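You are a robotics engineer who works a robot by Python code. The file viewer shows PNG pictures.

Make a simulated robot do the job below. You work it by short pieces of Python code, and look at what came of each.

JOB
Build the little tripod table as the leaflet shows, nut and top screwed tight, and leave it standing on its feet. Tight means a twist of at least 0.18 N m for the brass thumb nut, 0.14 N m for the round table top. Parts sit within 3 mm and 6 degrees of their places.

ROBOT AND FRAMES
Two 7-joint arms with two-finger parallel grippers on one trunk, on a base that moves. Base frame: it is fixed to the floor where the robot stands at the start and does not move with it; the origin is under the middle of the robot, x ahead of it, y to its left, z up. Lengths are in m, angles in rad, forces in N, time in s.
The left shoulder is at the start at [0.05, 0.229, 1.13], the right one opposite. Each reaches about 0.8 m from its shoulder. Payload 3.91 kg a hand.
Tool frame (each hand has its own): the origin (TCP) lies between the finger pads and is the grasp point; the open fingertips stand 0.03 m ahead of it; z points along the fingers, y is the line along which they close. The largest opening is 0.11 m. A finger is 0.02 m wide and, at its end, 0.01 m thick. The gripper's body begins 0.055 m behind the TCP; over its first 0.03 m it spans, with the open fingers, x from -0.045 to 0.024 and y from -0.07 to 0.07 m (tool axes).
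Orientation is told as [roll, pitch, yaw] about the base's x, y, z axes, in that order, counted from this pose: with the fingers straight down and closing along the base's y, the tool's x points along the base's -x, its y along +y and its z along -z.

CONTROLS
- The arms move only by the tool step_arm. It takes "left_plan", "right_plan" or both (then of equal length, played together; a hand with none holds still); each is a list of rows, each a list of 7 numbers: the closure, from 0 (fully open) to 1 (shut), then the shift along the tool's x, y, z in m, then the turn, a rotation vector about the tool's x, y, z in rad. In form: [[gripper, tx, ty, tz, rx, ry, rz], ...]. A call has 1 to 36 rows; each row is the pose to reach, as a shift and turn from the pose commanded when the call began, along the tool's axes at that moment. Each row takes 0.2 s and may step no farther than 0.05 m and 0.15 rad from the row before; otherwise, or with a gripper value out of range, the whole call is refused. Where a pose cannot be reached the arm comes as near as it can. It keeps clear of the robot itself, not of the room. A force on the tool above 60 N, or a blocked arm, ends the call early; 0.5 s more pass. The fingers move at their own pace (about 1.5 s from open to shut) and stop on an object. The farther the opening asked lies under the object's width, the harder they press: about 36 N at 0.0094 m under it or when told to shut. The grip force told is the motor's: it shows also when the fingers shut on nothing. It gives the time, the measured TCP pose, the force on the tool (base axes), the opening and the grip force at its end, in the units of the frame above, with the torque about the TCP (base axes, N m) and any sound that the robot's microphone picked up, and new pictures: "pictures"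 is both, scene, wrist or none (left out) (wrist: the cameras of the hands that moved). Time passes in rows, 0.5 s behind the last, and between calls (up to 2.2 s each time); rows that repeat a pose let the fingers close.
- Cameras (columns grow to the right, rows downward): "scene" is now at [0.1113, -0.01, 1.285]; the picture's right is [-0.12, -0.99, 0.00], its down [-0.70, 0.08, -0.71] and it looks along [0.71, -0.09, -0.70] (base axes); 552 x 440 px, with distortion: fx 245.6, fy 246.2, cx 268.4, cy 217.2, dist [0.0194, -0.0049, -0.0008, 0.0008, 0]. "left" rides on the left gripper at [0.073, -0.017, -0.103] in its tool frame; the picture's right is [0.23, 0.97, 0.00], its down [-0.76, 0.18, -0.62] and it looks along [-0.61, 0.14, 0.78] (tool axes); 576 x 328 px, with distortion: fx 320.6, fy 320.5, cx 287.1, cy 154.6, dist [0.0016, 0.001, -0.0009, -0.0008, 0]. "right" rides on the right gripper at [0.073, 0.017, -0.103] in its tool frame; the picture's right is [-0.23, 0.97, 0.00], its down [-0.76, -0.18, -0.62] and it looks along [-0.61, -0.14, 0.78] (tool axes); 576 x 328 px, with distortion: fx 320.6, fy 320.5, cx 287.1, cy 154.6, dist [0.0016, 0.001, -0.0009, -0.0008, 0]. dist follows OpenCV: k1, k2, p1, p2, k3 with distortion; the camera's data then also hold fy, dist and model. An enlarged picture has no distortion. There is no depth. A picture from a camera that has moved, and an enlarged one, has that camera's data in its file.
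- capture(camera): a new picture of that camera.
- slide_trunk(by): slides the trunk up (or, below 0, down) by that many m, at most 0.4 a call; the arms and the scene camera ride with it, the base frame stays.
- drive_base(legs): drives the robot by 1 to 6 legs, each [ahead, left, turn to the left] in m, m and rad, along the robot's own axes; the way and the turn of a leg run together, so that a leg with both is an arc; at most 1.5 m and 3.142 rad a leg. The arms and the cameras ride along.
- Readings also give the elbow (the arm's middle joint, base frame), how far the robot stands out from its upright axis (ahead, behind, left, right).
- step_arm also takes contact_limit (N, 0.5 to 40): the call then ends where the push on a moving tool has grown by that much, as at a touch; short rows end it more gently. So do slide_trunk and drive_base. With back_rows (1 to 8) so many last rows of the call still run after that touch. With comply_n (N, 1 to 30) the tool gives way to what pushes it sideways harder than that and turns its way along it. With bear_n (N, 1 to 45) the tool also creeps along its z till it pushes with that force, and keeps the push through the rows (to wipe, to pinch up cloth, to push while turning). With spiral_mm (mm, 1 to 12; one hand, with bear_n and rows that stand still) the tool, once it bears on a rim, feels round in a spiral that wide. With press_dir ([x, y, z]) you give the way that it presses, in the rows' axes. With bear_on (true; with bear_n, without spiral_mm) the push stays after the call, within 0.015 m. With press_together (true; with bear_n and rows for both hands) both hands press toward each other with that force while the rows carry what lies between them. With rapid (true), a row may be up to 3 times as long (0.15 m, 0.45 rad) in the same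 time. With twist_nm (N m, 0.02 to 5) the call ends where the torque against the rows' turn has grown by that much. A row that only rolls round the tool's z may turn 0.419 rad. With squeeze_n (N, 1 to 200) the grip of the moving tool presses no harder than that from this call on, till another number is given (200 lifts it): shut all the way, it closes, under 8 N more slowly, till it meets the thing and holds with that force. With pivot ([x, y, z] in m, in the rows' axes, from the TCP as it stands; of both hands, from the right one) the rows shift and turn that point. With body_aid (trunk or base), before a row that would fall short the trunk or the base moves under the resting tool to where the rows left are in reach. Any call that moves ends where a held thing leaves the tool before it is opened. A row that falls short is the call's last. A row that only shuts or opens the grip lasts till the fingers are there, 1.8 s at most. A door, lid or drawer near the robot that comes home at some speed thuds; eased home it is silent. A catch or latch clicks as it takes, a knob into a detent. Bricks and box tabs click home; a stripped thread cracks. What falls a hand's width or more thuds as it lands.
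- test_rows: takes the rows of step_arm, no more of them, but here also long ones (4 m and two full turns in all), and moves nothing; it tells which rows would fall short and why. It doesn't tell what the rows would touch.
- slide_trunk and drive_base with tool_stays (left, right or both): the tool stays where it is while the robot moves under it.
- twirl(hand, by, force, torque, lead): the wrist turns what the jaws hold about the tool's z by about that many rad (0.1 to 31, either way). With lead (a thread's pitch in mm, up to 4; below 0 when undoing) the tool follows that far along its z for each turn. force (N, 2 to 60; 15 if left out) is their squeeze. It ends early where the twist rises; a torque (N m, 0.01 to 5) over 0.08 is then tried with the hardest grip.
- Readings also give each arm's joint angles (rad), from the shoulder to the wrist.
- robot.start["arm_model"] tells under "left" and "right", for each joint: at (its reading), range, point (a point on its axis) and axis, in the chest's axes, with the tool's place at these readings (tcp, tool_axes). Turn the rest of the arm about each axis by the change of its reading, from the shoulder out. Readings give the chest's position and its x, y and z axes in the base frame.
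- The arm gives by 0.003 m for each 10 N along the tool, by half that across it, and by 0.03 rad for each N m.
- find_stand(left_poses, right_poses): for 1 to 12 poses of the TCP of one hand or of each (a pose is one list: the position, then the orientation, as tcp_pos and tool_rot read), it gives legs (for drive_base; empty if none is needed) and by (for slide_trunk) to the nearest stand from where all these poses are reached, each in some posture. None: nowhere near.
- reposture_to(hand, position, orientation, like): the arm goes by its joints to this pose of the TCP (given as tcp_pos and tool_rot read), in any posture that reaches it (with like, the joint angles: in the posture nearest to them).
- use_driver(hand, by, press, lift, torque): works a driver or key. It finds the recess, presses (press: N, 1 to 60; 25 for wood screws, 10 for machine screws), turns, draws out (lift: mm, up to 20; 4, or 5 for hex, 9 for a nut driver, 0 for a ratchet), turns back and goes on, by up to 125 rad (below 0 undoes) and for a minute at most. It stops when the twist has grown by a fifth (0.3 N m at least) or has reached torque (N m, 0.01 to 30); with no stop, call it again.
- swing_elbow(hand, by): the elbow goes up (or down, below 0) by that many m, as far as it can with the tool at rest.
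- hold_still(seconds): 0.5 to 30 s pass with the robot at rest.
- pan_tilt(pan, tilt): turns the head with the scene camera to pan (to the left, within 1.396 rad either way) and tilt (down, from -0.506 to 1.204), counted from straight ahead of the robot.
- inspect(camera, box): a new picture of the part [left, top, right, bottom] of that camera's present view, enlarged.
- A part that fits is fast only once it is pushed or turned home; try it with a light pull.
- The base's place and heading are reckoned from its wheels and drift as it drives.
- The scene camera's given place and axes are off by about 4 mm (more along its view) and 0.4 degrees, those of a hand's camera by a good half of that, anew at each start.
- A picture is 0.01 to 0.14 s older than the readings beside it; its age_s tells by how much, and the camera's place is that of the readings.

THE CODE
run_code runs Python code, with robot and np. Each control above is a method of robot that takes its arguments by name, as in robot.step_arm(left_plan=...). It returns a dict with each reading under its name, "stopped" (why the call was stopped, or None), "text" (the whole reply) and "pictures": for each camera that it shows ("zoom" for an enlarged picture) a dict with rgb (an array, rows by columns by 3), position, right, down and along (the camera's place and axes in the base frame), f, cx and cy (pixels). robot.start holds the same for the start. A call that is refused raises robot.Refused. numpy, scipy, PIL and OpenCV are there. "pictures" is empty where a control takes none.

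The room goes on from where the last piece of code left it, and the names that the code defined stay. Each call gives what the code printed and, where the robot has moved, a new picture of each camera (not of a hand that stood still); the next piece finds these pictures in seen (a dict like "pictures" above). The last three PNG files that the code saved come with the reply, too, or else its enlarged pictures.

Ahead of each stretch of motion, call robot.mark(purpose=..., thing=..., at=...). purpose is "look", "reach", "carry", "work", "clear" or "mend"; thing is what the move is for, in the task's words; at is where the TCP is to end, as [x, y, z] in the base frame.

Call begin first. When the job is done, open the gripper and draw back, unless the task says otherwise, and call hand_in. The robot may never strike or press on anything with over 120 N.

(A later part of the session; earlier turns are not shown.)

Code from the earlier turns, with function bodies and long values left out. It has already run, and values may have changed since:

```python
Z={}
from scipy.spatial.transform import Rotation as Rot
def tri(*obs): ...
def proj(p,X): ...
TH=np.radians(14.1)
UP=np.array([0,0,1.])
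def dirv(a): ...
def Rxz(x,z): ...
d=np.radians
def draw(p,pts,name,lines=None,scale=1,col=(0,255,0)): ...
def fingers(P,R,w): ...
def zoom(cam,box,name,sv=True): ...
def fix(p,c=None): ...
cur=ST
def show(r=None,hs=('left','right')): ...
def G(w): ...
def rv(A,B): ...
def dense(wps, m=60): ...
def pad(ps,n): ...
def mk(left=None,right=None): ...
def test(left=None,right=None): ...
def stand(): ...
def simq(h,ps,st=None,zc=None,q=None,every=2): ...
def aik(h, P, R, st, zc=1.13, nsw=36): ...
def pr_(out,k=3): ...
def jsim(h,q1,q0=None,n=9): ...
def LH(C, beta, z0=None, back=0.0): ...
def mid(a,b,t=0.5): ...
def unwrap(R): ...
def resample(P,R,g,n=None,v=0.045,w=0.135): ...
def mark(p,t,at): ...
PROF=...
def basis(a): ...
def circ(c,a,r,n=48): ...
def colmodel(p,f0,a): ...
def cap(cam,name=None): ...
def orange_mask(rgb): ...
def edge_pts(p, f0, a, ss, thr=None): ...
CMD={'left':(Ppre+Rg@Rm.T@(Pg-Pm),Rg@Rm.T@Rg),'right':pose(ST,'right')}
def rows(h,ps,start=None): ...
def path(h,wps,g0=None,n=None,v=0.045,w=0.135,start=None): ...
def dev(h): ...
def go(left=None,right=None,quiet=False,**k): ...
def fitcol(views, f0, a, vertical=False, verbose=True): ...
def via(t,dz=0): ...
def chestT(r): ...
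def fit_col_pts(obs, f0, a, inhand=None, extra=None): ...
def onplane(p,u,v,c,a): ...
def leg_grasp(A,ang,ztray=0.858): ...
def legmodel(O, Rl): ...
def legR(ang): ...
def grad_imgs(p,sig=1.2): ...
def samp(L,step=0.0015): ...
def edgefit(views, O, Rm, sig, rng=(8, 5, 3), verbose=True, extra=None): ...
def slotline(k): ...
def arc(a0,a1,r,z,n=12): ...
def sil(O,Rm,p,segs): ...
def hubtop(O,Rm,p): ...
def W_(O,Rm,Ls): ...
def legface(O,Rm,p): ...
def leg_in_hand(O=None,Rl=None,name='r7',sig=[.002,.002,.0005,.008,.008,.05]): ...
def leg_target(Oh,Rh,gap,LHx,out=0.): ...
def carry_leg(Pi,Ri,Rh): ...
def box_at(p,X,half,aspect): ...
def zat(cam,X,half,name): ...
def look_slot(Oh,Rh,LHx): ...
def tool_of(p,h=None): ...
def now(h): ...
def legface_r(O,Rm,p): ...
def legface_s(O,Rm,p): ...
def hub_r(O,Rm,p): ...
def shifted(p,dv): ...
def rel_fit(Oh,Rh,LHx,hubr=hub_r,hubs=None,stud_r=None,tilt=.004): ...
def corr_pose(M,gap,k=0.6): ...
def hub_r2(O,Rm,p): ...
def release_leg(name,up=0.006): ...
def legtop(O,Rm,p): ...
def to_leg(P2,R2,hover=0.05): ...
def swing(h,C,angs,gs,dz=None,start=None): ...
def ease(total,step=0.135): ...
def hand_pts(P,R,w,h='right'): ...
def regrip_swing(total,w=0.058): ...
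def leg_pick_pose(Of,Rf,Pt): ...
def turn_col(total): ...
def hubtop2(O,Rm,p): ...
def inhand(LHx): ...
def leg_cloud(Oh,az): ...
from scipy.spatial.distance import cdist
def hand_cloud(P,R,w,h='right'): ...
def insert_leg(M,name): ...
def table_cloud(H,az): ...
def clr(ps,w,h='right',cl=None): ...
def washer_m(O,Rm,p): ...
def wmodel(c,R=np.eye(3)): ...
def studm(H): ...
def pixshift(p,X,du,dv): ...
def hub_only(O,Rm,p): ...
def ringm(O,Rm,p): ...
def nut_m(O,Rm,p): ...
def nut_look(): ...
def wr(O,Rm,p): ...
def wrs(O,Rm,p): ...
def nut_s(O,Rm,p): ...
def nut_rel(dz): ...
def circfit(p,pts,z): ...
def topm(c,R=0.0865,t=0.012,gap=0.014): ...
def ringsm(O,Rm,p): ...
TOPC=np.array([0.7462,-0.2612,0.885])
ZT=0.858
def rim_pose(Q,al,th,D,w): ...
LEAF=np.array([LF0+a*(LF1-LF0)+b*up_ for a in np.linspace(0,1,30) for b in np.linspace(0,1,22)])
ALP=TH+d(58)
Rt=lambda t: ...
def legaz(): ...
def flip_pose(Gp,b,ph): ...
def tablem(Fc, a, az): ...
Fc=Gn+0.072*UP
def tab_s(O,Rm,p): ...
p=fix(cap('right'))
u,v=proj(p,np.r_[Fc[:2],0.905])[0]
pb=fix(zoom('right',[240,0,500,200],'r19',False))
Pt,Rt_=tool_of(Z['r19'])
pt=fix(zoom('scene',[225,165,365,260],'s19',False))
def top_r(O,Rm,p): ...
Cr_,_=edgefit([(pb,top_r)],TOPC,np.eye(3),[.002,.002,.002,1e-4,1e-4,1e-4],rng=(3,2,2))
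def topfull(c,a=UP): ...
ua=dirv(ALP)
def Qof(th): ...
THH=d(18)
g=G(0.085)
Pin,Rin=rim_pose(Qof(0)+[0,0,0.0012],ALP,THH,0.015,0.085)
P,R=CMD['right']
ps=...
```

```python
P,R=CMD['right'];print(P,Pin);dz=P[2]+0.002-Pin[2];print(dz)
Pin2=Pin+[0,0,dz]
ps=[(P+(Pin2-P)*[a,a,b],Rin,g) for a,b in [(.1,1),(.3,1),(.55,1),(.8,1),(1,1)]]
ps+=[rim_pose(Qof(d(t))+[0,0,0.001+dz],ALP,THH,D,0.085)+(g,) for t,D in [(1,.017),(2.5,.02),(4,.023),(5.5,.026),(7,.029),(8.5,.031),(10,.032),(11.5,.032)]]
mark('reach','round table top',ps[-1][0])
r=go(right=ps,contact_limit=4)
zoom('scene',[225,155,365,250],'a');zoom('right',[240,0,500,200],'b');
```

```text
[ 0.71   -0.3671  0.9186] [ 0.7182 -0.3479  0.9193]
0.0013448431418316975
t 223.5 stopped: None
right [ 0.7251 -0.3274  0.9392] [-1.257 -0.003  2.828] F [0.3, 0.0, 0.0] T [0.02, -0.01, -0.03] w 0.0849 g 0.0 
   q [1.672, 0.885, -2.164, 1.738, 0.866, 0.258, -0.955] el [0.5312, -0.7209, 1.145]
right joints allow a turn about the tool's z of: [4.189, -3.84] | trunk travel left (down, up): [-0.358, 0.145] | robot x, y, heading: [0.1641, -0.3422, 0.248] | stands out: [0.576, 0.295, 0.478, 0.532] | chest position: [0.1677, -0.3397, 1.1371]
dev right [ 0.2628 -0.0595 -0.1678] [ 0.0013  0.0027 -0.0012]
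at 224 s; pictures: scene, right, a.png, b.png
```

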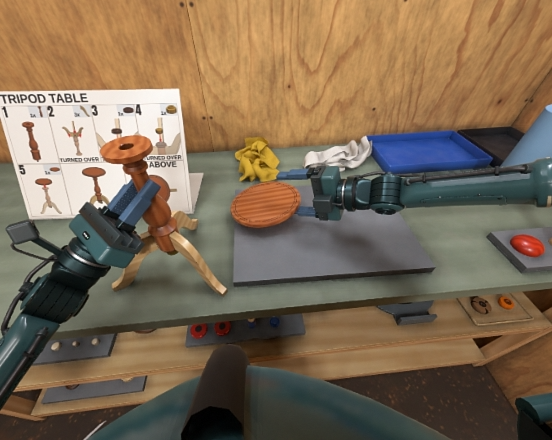

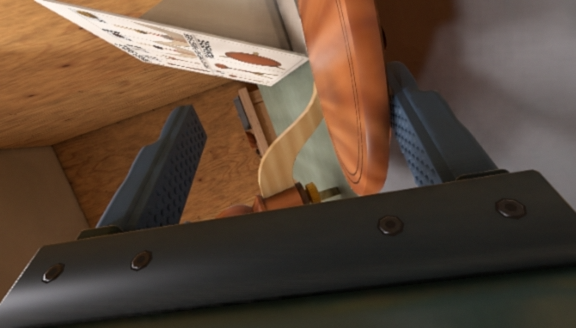

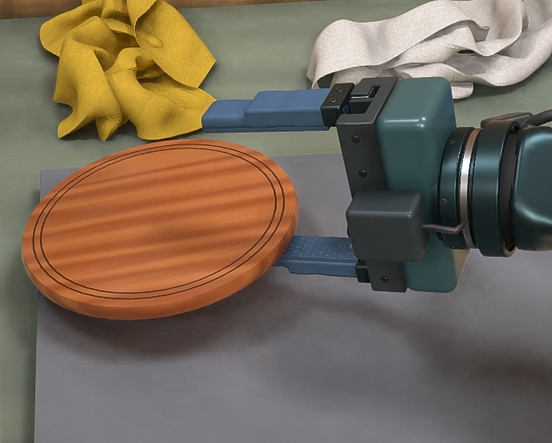

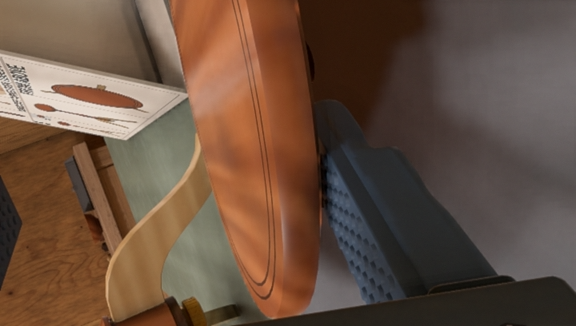

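```python
pb=fix(zoom('right',[240,0,500,200],'r20',False));Pt,Rt_=tool_of(Z['r20']);pt=fix(zoom('scene',[225,160,335,248],'s20',False))
def tilted(th):
    Rm=Rot.from_rotvec(np.cross(UP,ua)*th).as_matrix();piv=np.r_[TOPC[:2],ZT]+0.033*ua;return piv+Rm@(TOPC-piv),Rm
O_,Rm=tilted(d(11.5))
Os,Rs=edgefit([(pt,top_r)],O_,Rm,[.003,.003,.002,.03,.03,1e-4],rng=(4,3,2));print(Os,Rs[:,2],np.degrees(np.arccos(Rs[2,2])))
P,R=CMD['right'];print('in hand centre',R.T@(Os-P),R.T@Rs[:,2])
draw(pb,None,'a.png',topfull(Os+Pt-P,Rs[:,2])+fingers(Pt,Rt_,0.085),scale=2);draw(pt,None,'b.png',topfull(Os,Rs[:,2])[:2]+fingers(P,R,0.085),scale=2);
```

```text
fit n [630] med px [0.31] x mm [ 0.7908  1.6396 -0.4093] deg [ 0.1124  0.0879 -0.    ] sd [0.39 0.12 0.28] [0.07 0.07 0.01]
[ 0.7488 -0.2539  0.8903] [0.0628 0.1878 0.9802] 11.420652062670124
in hand centre [0.0002 0.0228 0.0886] [ 0.0021 -0.9934 -0.1146]
at 224 s; pictures: a.png, b.png
```

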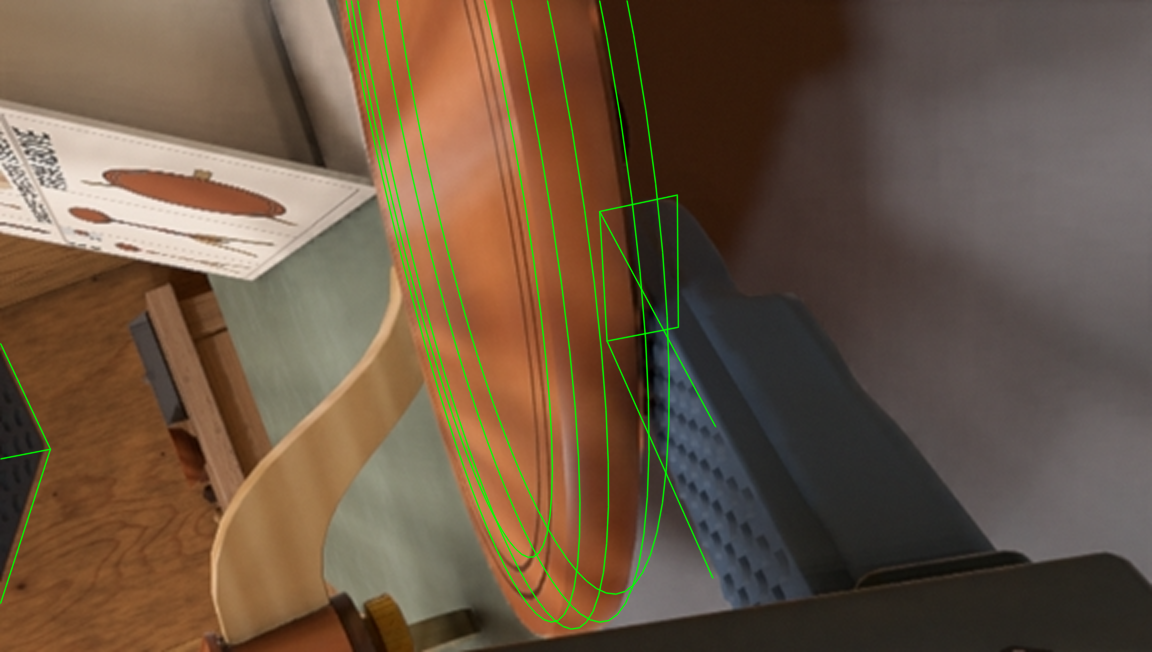

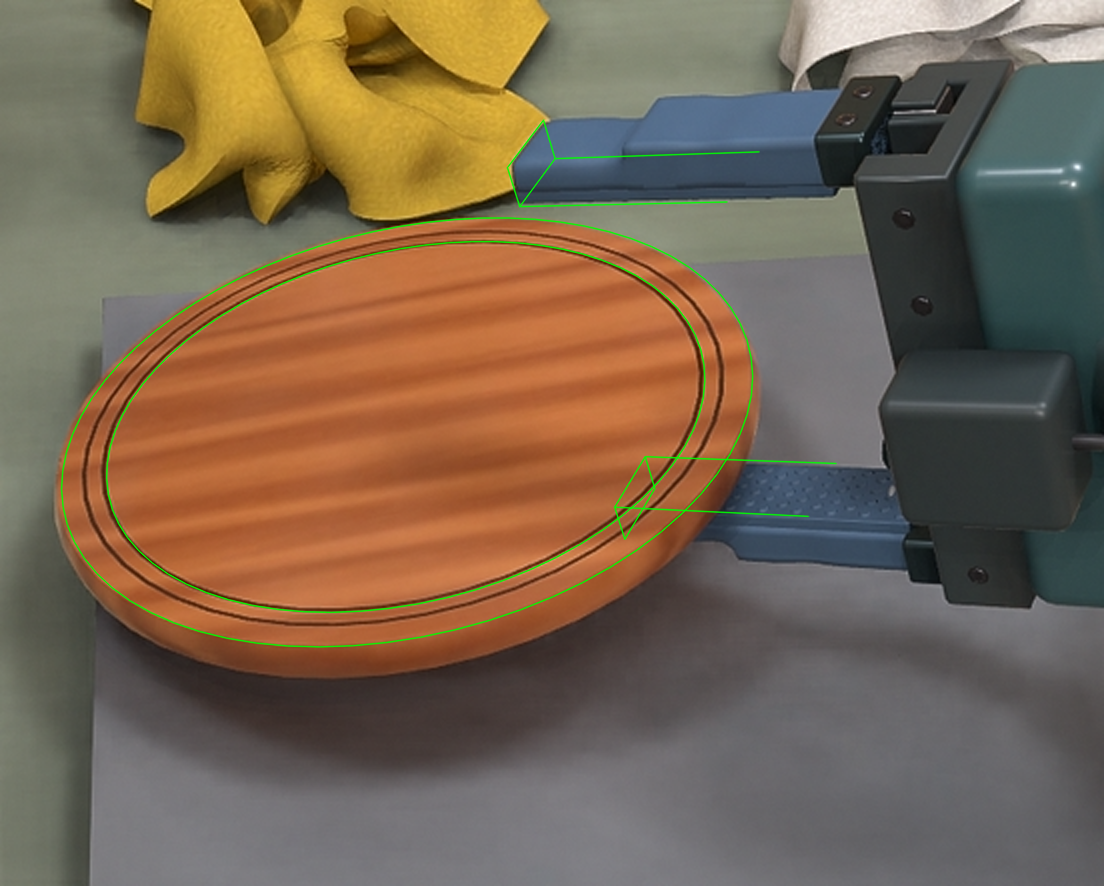

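```python
ts=np.linspace(11.5,19,11)[1:];ws=np.linspace(0.085,0.021,11)[1:]
ps=[rim_pose(Qof(d(t))+[0,0,0.001+dz],ALP,THH,0.033,w)+(G(w),) for t,w in zip(ts,ws)]
ps+=[rim_pose(Qof(d(19.3))+[0,0,0.001+dz],ALP,THH,0.033,0.015)+(G(0.015),)]
Pc,Rc=rim_pose(Qof(d(19.3))+[0,0,0.001+dz],ALP,THH,0.033,0.013);ps+=[(Pc,Rc,1.),(Pc,Rc,1.)]
print([round(float(hand_pts(P,R,0.11*(1-g))[:,2].min()),3) for P,R,g in ps]);test(right=ps)
mark('reach','round table top',Pc)
r=go(right=ps,contact_limit=5)
zoom('scene',[225,155,365,250],'a');zoom('right',[200,0,460,200],'b');
```

```text
[0.881, 0.883, 0.884, 0.883, 0.882, 0.882, 0.881, 0.88, 0.879, 0.878, 0.877, 0.876, 0.876]
13 rows: every row is in reach
t 227.9 stopped: None
right [ 0.7244 -0.3308  0.9244] [-1.254  0.003  2.828] F [0.5, -0.2, 0.5] T [-0.18, 0.03, 0.02] w 0.0122 g 36.7 
   q [1.621, 0.89, -2.142, 1.724, 0.857, 0.264, -0.984] el [0.529, -0.7226, 1.1362]
right joints allow a turn about the tool's z of: [4.189, -3.665] | trunk travel left (down, up): [-0.358, 0.145] | robot x, y, heading: [0.1641, -0.3422, 0.248] | stands out: [0.568, 0.295, 0.478, 0.532] | chest position: [0.1678, -0.3397, 1.1371]
dev right [ 0.6622 -0.0558 -0.7371] [-0.0034 -0.002  -0.0012]
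at 228 s; pictures: scene, right, a.png, b.png
```

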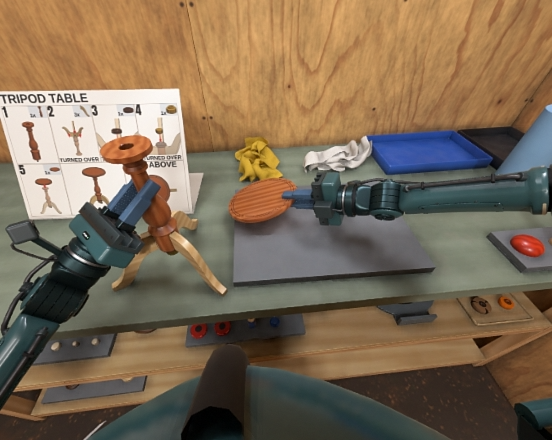

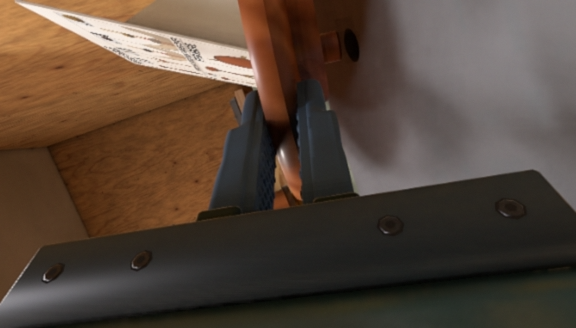

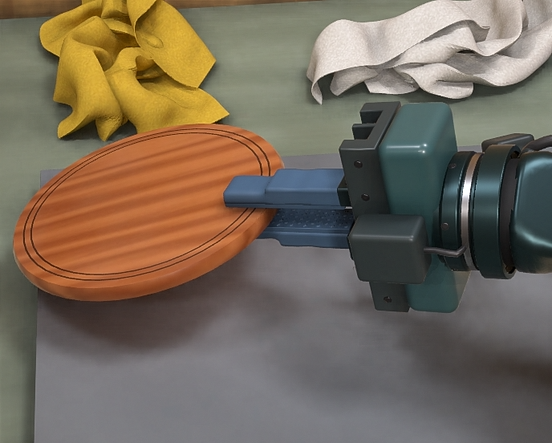

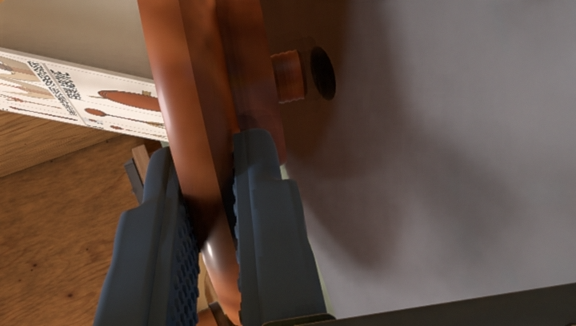

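```python
print([l for l in cur['text'].split('\n') if 'force' in l])
pb=fix(zoom('right',[290,5,390,85],'r21',False));Pt,Rt_=tool_of(Z['r21']);pt=fix(zoom('scene',[220,160,330,248],'s21',False))
P,R=CMD['right']
Os,Rs=edgefit([(pt,top_r)],P+R@[0,-0.006,0.088],R@np.array([[1,0,0],[0,0,-1],[0,1,0.]]),[.004,.004,.001,.02,.02,1e-4],rng=(4,3,2));print('in hand centre',R.T@(Os-P),R.T@Rs[:,2])
def studfull(c,a,hb=0.0145,L=0.009,r=0.008): return [circ(c-(.012+hb)*a,a,.0325),circ(c-.012*a,a,.0325),circ(c-(.012+hb)*a,a,r),circ(c-(.012+hb+L)*a,a,r)]
ch=Pt+Rt_@R.T@(Os-P);ah=Rt_@R.T@Rs[:,2]
draw(pb,None,'a.png',studfull(ch,ah),scale=2);draw(pt,None,'b.png',topfull(Os,Rs[:,2])[:2]+fingers(P,R,0.012),scale=2);
```

```text
['left_wrist_force: [0.0, -0.7, -0.8]', 'left_grasp_force: 36.0', 'right_wrist_force: [0.5, -0.2, 0.5]', 'right_grasp_force: 36.7']
fit n [531] med px [0.73] x mm [-0.9065 -0.0624  1.1774] deg [-0.566  -0.3784 -0.    ] sd [0.5  0.39 0.37] [0.07 0.07 0.01]
in hand centre [-0.0009 -0.0072  0.0879] [-0.0066 -0.9999  0.0099]
at 228 s; pictures: a.png, b.png
```

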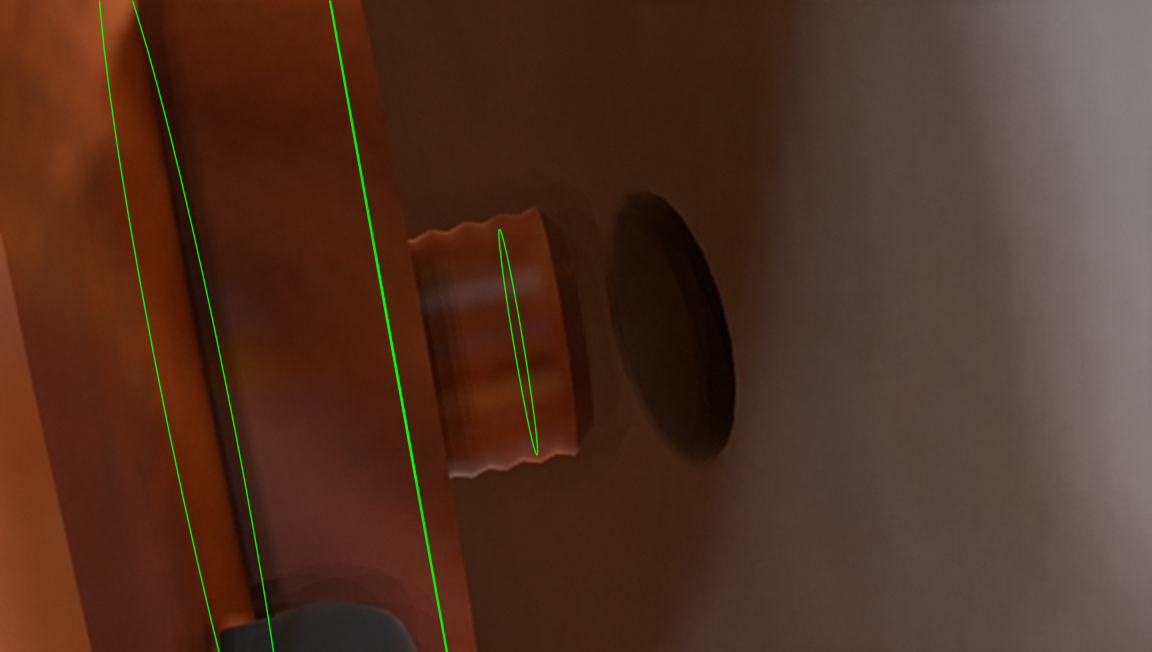

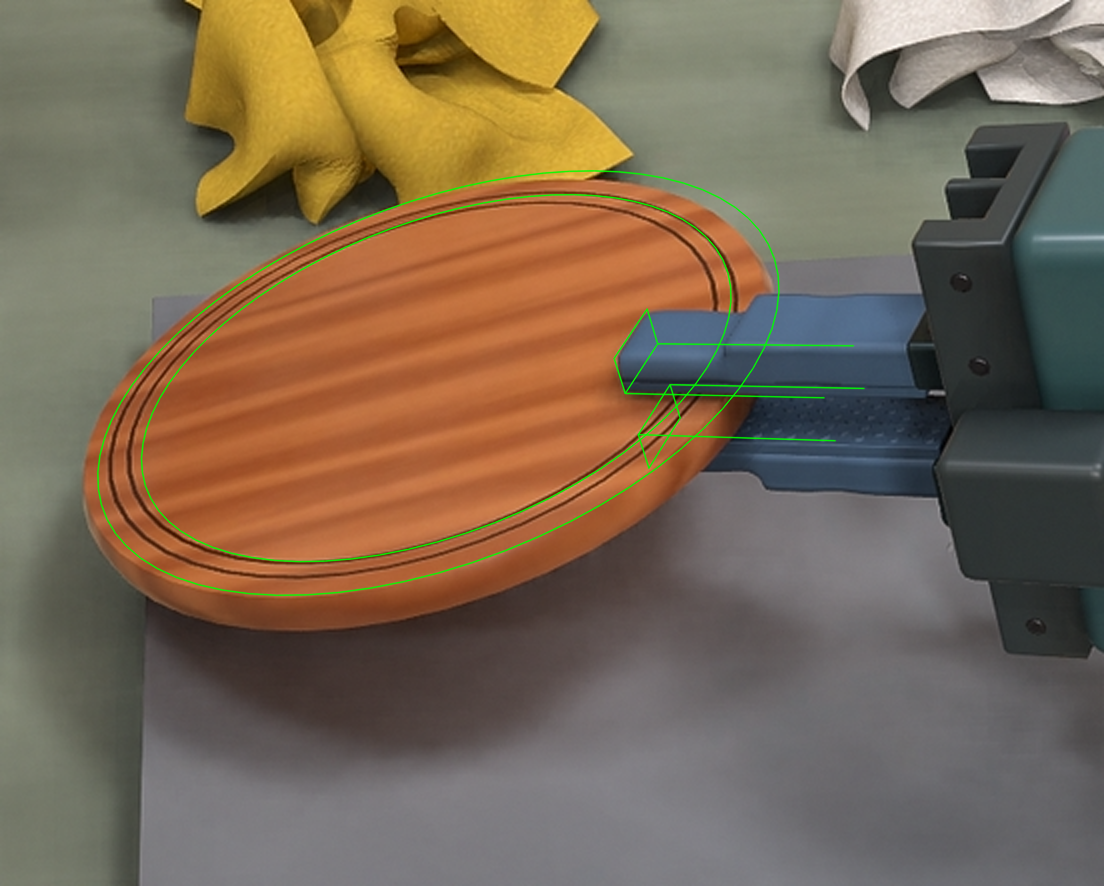

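```python
Os,Rs=edgefit([(pt,top_r)],P+R@[-0.001,-0.006,0.0918],R@np.array([[1,0,0],[0,0,-1],[0,1,0.]]),[.004,.004,.0005,.02,.02,1e-4],rng=(3,3,2));TH_c=R.T@(Os-P);TH_a=R.T@Rs[:,2];print('in hand centre',TH_c,TH_a)
draw(pt,None,'b.png',topfull(Os,Rs[:,2])[:2],scale=1)
pf=fix(zoom('scene',[90,122,165,182],'s21f',False))
def flange_m(O,Rm,p): return [arc(0,2*np.pi,.0322,0,40),arc(0,2*np.pi,.0092,0,14)]
FL,_=edgefit([(pf,flange_m)],np.array([0.569,-0.0875,1.128]),np.eye(3),[.004,.004,.0003,1e-4,1e-4,1e-4],rng=(12,6,3));print(FL)
draw(pf,None,'a.png',W_(FL,np.eye(3),flange_m(0,0,0)),scale=2)
TIP=TH_c-(0.012+0.0145+0.0108)*TH_a
def top_pose(c,al,gap):
    R=Rxz(dirv(al-np.pi/2),dirv(al));R=Rot.from_rotvec(np.cross(R@TH_a,UP)).as_matrix()@R
    return c+[0,0,gap]-R@TIP,R
AL2=TH+d(108);Pi,Ri=top_pose(FL+[0.002,0.001,0],AL2,0.008)
P,R=CMD['right'];w_=rv(R,Ri);Rt=lambda t:R@Rot.from_rotvec(t*w_).as_matrix()
ps=path('right',[(P+[0,0,0.04],R,1),(P+[-0.02,0.005,0.2],Rt(.5),1),(Pi+[0.03,-0.085,0.012],Rt(.9),1),(Pi,Ri,1)],v=0.033,w=0.1)
az=TH+d(-9.3);TU=np.vstack([samp(l,0.005)[0] for l in tablem(FL,-UP,az)]+[circ(FL-s*UP,UP,r,16) for s,r in PROF]);LHc=hand_cloud(*CMD['left'],0.024,'left')
for P_,R_,g_ in ps:
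    c=P_+R_@TH_c;a=R_@TH_a;D_=np.vstack(topfull(c,a)+studfull(c,a,L=0.0108))
    print(P_.round(3),'low %.3f table %.3f leaf %.3f left %.3f'%(D_[:,2].min(),cdist(D_,TU).min(),cdist(D_,LEAF).min(),cdist(D_,LHc).min()))
test(right=ps)
P_,R_=top_pose(FL,AL2,-0.004);sw=swing('right',FL,np.linspace(0,d(-60),7)[1:],[1]*6,start=(P_,R_));test(right=ps[::3]+[ps[-1]]+sw);q=simq('right',ps+sw,every=4)
```

```text
fit n [613] med px [0.27] x mm [ 1.423   0.7327 -0.8913] deg [0.016  0.3899 0.    ] sd [0.3  0.25 0.22] [0.06 0.06 0.01]
in hand centre [ 0.0004 -0.0051  0.0925] [ 0.0068 -1.     -0.0003]
fit n [139] med px [0.49] x mm [-2.8106 -3.5012  0.8353] deg [ 0.0005 -0.0005 -0.    ] sd [0.3  0.26 0.18] [0.01 0.01 0.01]
[ 0.5662 -0.091   1.1288]
[ 0.724 -0.331  0.941] low 0.879 table 0.091 leaf 0.103 left 0.197
[ 0.724 -0.331  0.972] low 0.910 table 0.097 leaf 0.106 left 0.175
[ 0.723 -0.331  1.002] low 0.944 table 0.098 leaf 0.109 left 0.149
[ 0.72  -0.33   1.033] low 0.977 table 0.104 leaf 0.115 left 0.126
[ 0.716 -0.329  1.064] low 1.010 table 0.107 leaf 0.126 left 0.107
[ 0.711 -0.328  1.094] low 1.043 table 0.098 leaf 0.140 left 0.095
[ 0.705 -0.326  1.121] low 1.072 table 0.075 leaf 0.156 left 0.091
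[ 0.696 -0.32   1.141] low 1.096 table 0.057 leaf 0.171 left 0.088
[ 0.681 -0.304  1.159] low 1.117 table 0.033 leaf 0.186 left 0.084
[ 0.665 -0.282  1.174] low 1.135 table 0.027 leaf 0.201 left 0.085
[ 0.649 -0.258  1.181] low 1.145 table 0.039 leaf 0.214 left 0.094
[ 0.637 -0.231  1.181] low 1.146 table 0.028 leaf 0.218 left 0.084
[ 0.626 -0.202  1.178] low 1.144 table 0.016 leaf 0.220 left 0.071
[ 0.62  -0.179  1.172] low 1.140 table 0.011 leaf 0.221 left 0.066
[ 0.617 -0.169  1.169] low 1.137 table 0.008 leaf 0.220 left 0.063
15 rows: every row is in reach
12 rows: every row is in reach
0 [ 1.68  0.9  -2.17  1.75  0.85  0.26 -0.95] err 0.0000 margin 0.40 [ 0.26 -0.46  0.01]
4 [ 2.12  0.8  -2.47  1.69  0.65  0.65 -0.49] err 0.0000 margin 0.09 [ 0.25 -0.44  0.1 ]
8 [ 2.19  0.68 -2.41  1.53  0.6   1.06 -0.32] err 0.0000 margin 0.16 [ 0.26 -0.41  0.13]
12 [ 2.07  0.43 -2.24  1.43  0.69  1.13 -0.36] err 0.0000 margin 0.33 [ 0.31 -0.34  0.13]
16 [ 2.03  0.59 -2.09  1.86  0.94  0.53 -0.7 ] err 0.0000 margin 0.48 [ 0.29 -0.39  0.11]
20 [ 1.25  0.42 -1.21  2.38  0.15 -1.09 -0.41] err 0.0000 margin 0.13 [ 0.33 -0.34 -0.08]
at 228 s; pictures: scene, b.png, a.png
```

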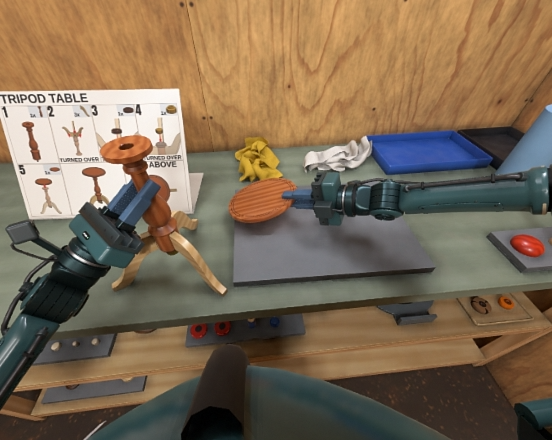

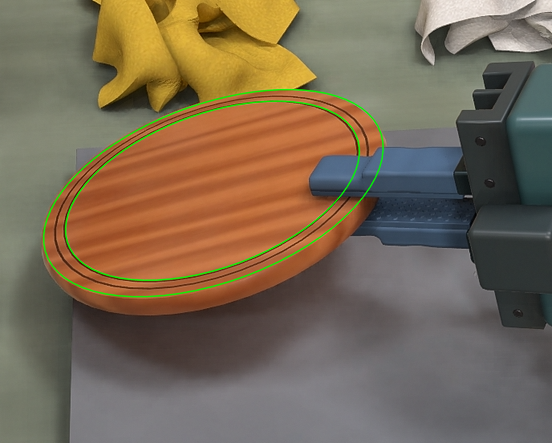

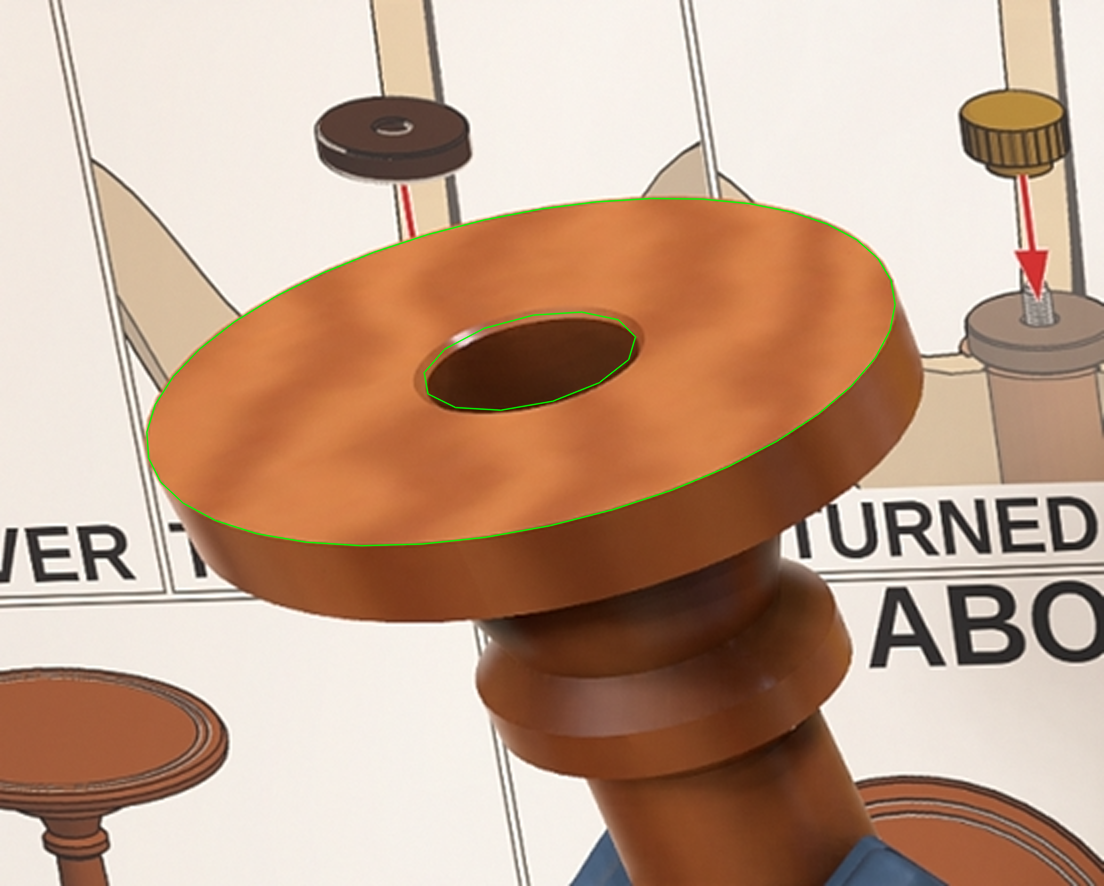

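```python
PLn,RLn=CMD['left'];pl=[(PLn-[0,0,0.001],RLn,1)]
mark('carry','round table top',Pi-[0,0,0.012])
r=go(pl,ps)
pa=fix(zoom('scene',[50,90,190,202],'s22',False));pb=fix(zoom('right',[280,0,420,100],'r22',False));Pt,Rt_=tool_of(Z['r22']);P,R=CMD['right']
draw(pa,None,'a.png',topfull(P+R@TH_c,R@TH_a)[:2]+[circ(FL,UP,.0322),circ(FL-.008*UP,UP,.0325)]+colmodel(pa,FL,-UP)[:2],scale=2)
draw(pb,None,'b.png',studfull(Pt+Rt_@TH_c,Rt_@TH_a,L=0.009,r=0.0084)[2:]+[circ(FL,UP,.0322),circ(FL,UP,.0092)],scale=2);
```

```text
t 231.3 stopped: None
left [ 0.5599 -0.0783  1.0499] [ 3.119  1.055 -0.608] F [-0.4, -0.5, 0.1] T [0.01, 0.03, 0.01] w 0.0239 g 35.6 
   q [0.003, 0.621, -0.234, 2.094, -0.255, 0.377, -2.105] el [0.1348, 0.0696, 0.8825]
right [ 0.6177 -0.1675  1.1687] [-1.566  0.008 -2.584] F [-0.2, -0.2, -2.5] T [-0.18, -0.1, -0.02] w 0.0122 g 36.0 
   q [1.874, 0.415, -1.955, 1.358, 0.436, 1.033, -0.22] el [0.5711, -0.5871, 1.2187]
left joints allow a turn about the tool's z of: [1.571, -6.283] | right joints allow a turn about the tool's z of: [3.491, -3.665] | trunk travel left (down, up): [-0.358, 0.145] | robot x, y, heading: [0.1641, -0.3422, 0.248] | stands out: [0.611, 0.295, 0.477, 0.409] | chest position: [0.1676, -0.3397, 1.1388]
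dev left [0.3 0.1 0.7] [-0.0015 -0.0014 -0.0011]
dev right [ 0.6671  1.0953 -0.3497] [-0.0032 -0.0034 -0.0027]
at 231 s; pictures: scene, right, a.png, b.png
```

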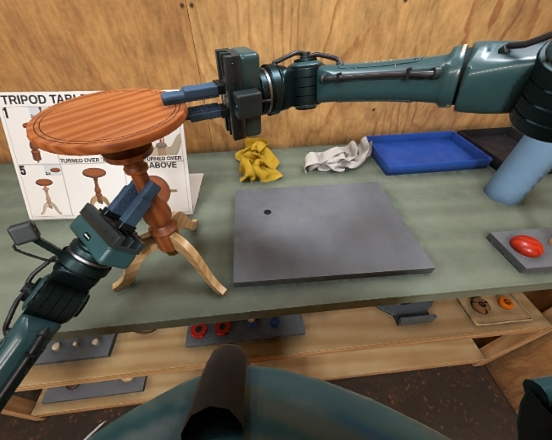

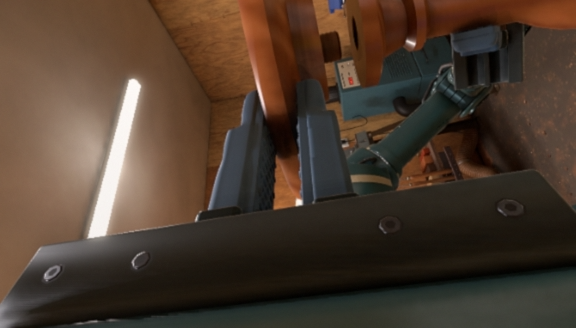

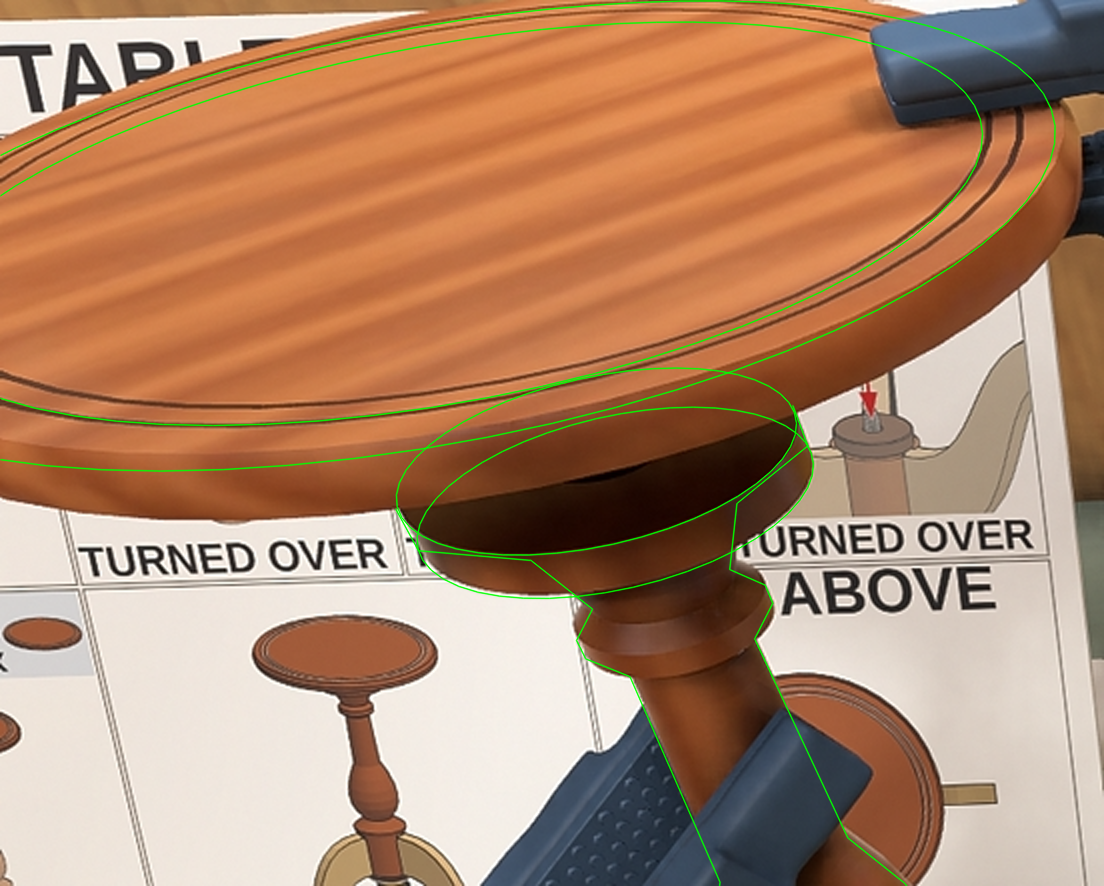

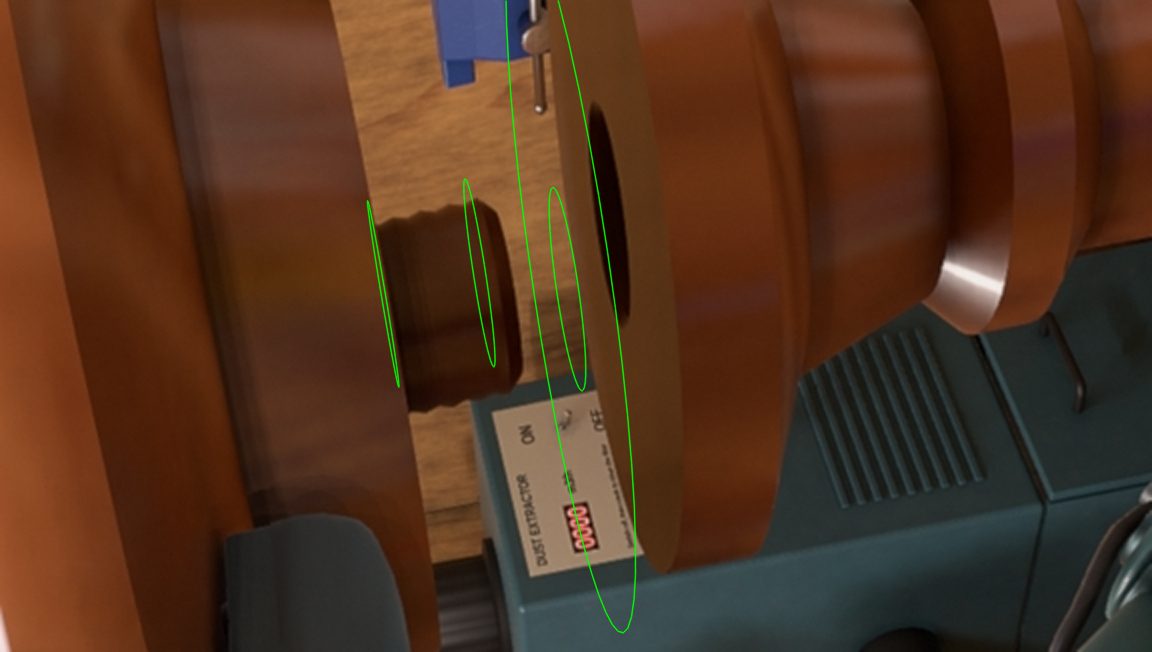

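```python
def top_rel(stud_px,hole_px,dzr=0.0):
    pa=fix(zoom('scene',[20,75,200,200],'s22',False));pf=fix(zoom('scene',[90,130,165,190],'s22f',False));pb=fix(zoom('right',[280,0,420,100],'r22',False));P,R=CMD['right']
    def rings_v(O,Rm,p): return [arc(0,2*np.pi,0.0763,0,80),arc(0,2*np.pi,0.0812,0,80)]
    Ot,Rt_=edgefit([(pa,rings_v)],P+R@TH_c+[0,0,dzr],np.eye(3),[.004,.004,.003,.01,.01,1e-4],rng=(3,3,2))
    def fl_v(O,Rm,p): return [arc(d(135),d(300),.0325,-.008,24)]+sil(O,Rm,p,[((-.044,.0114),(-.06,.0119))])
    Of,_=edgefit([(pf,fl_v)],FL,np.eye(3),[.003,.003,.0003,1e-4,1e-4,1e-4],rng=(8,5,3))
    a=Rt_[:,2]
    St,e1=tri((shifted(pa,-0.0365*a),*proj(pa,Ot)[0]),(pb,*stud_px));Ht,e2=tri((pf,*proj(pf,Of)[0]),(pb,*hole_px))
    print('top',Ot,a,'stud',St,e1,'hole',Ht,e2,'\nhole-stud mm',(Ht-St)*1000)
    draw(pa,None,'a.png',W_(Ot,Rt_,rings_v(0,0,0))+W_(Of,np.eye(3),fl_v(Of,np.eye(3),pf)),scale=2)
    draw(pb,[St,Ht],'b.png',[circ(St,a,.0084),circ(Ht,UP,.0092),circ(Ht,UP,.0322)],scale=2)
    return St,Ht,a
St,Ht,a=top_rel((246,148.5),(305,106.5),dzr=0.002)
```

```text
fit n [605] med px [0.39] x mm [ 2.4703  0.4747 -0.8227] deg [ 0.415   0.1997 -0.    ] sd [0.19 0.18 0.09] [0.04 0.04 0.01]
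fit n [66] med px [0.26] x mm [ 0.9662  0.5856 -0.1131] deg [ 0.0003  0.0001 -0.    ] sd [0.39 0.32 0.27] [0.01 0.01 0.01]
top [ 0.5707 -0.0895  1.1753] [ 0.0035 -0.0072  1.    ] stud [ 0.5687 -0.0911  1.1377] [0.0019, 0.0019] hole [ 0.5715 -0.0872  1.1251] [0.001, 0.001] 
hole-stud mm [  2.7342   3.9652 -12.5558]
at 231 s; pictures: a.png, b.png
```

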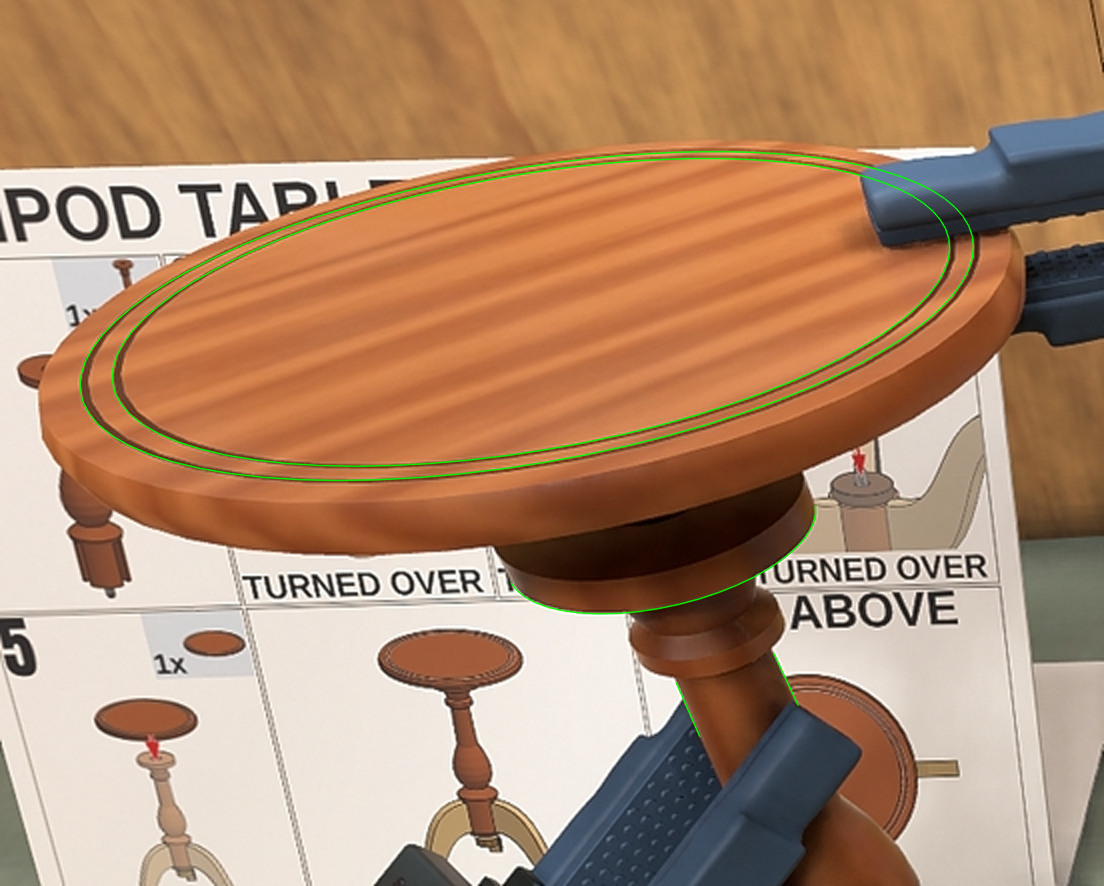

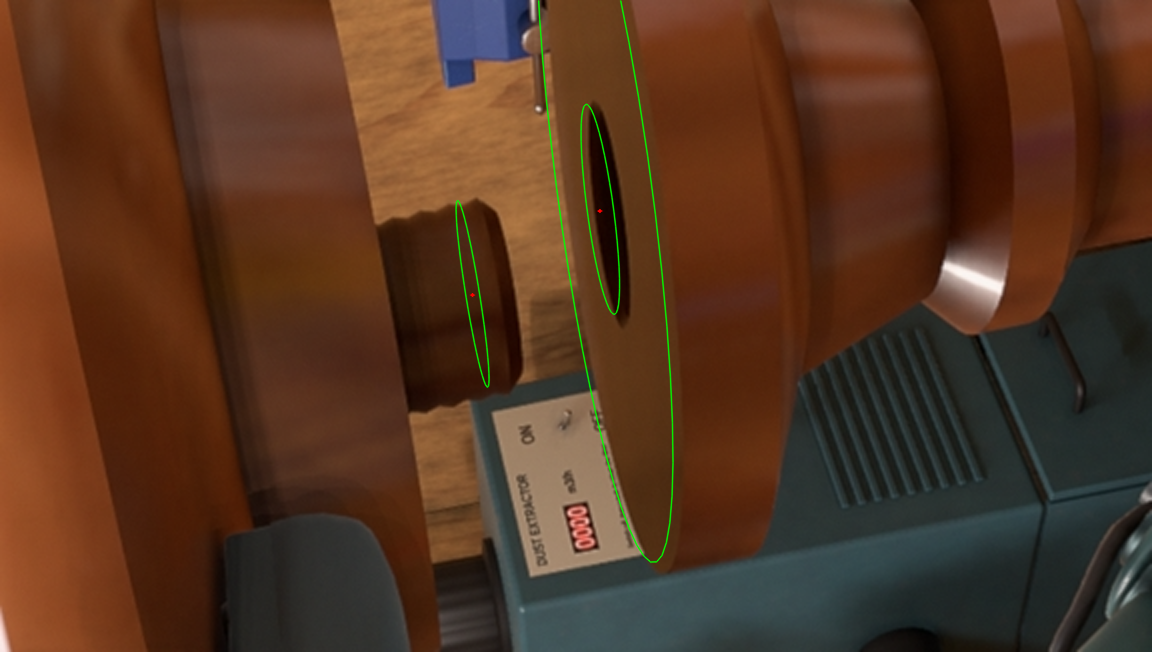

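```python
P,R=CMD['right'];tipw=P+R@TIP;dR=Rot.from_rotvec(0.7*np.cross(a,UP)).as_matrix()
Pa=tipw+[0.0028,0.0041,-0.008]+dR@(P-tipw)
r=go(right=path('right',[(Pa,dR@R,1)],n=3))
zoom('right',[280,0,420,100],'b');
```

```text
t 232.3 stopped: None
right [ 0.6201 -0.1632  1.1616] [-1.564  0.009 -2.579] F [-0.1, -0.4, -2.5] T [-0.16, -0.15, 0.0] w 0.0122 g 36.0 
   q [1.855, 0.401, -1.953, 1.342, 0.431, 1.033, -0.232] el [0.5716, -0.5787, 1.2131]
right joints allow a turn about the tool's z of: [3.491, -3.491] | trunk travel left (down, up): [-0.358, 0.145] | robot x, y, heading: [0.1641, -0.3422, 0.248] | stands out: [0.613, 0.295, 0.477, 0.406] | chest position: [0.1676, -0.3397, 1.1388]
dev right [0.3463 1.1306 0.0332] [ 0.0007 -0.0029  0.0023]
at 232 s; pictures: scene, right, b.png
```

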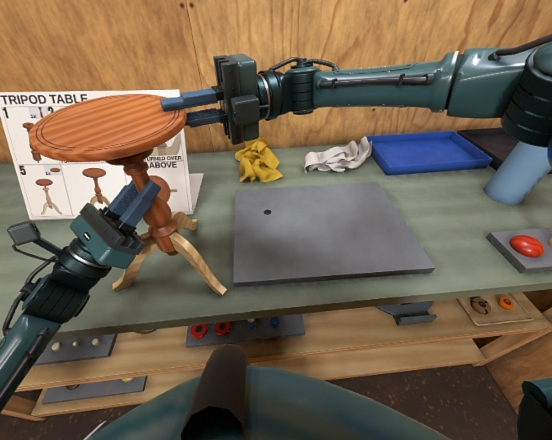

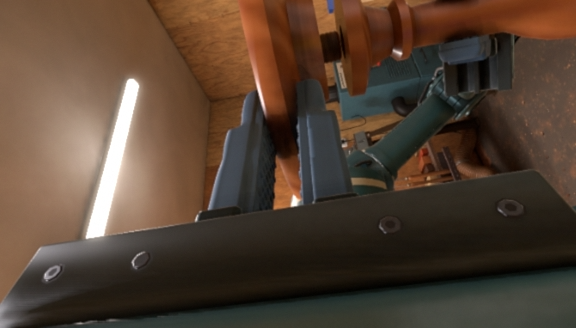

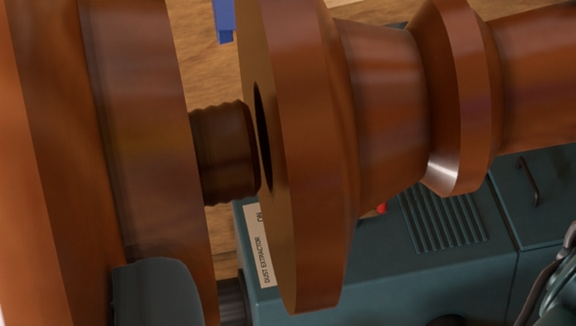

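```python
St,Ht,a=top_rel((246,148.5),(264,137.5),dzr=0.001)
```

```text
fit n [593] med px [0.29] x mm [ 0.331  -0.3024 -0.206 ] deg [0.3055 0.0439 0.    ] sd [0.2  0.19 0.1 ] [0.04 0.04 0.01]
fit n [65] med px [0.28] x mm [ 0.8965  0.6105 -0.097 ] deg [ 0.0003  0.0002 -0.    ] sd [0.4  0.33 0.28] [0.01 0.01 0.01]
top [ 0.5712 -0.086   1.1669] [ 0.0008 -0.0053  1.    ] stud [ 0.5701 -0.0872  1.1288] [0.0021, 0.0021] hole [ 0.5716 -0.087   1.1247] [0.0014, 0.0014] 
hole-stud mm [ 1.5367  0.1925 -4.1729]
at 232 s; pictures: a.png, b.png
```

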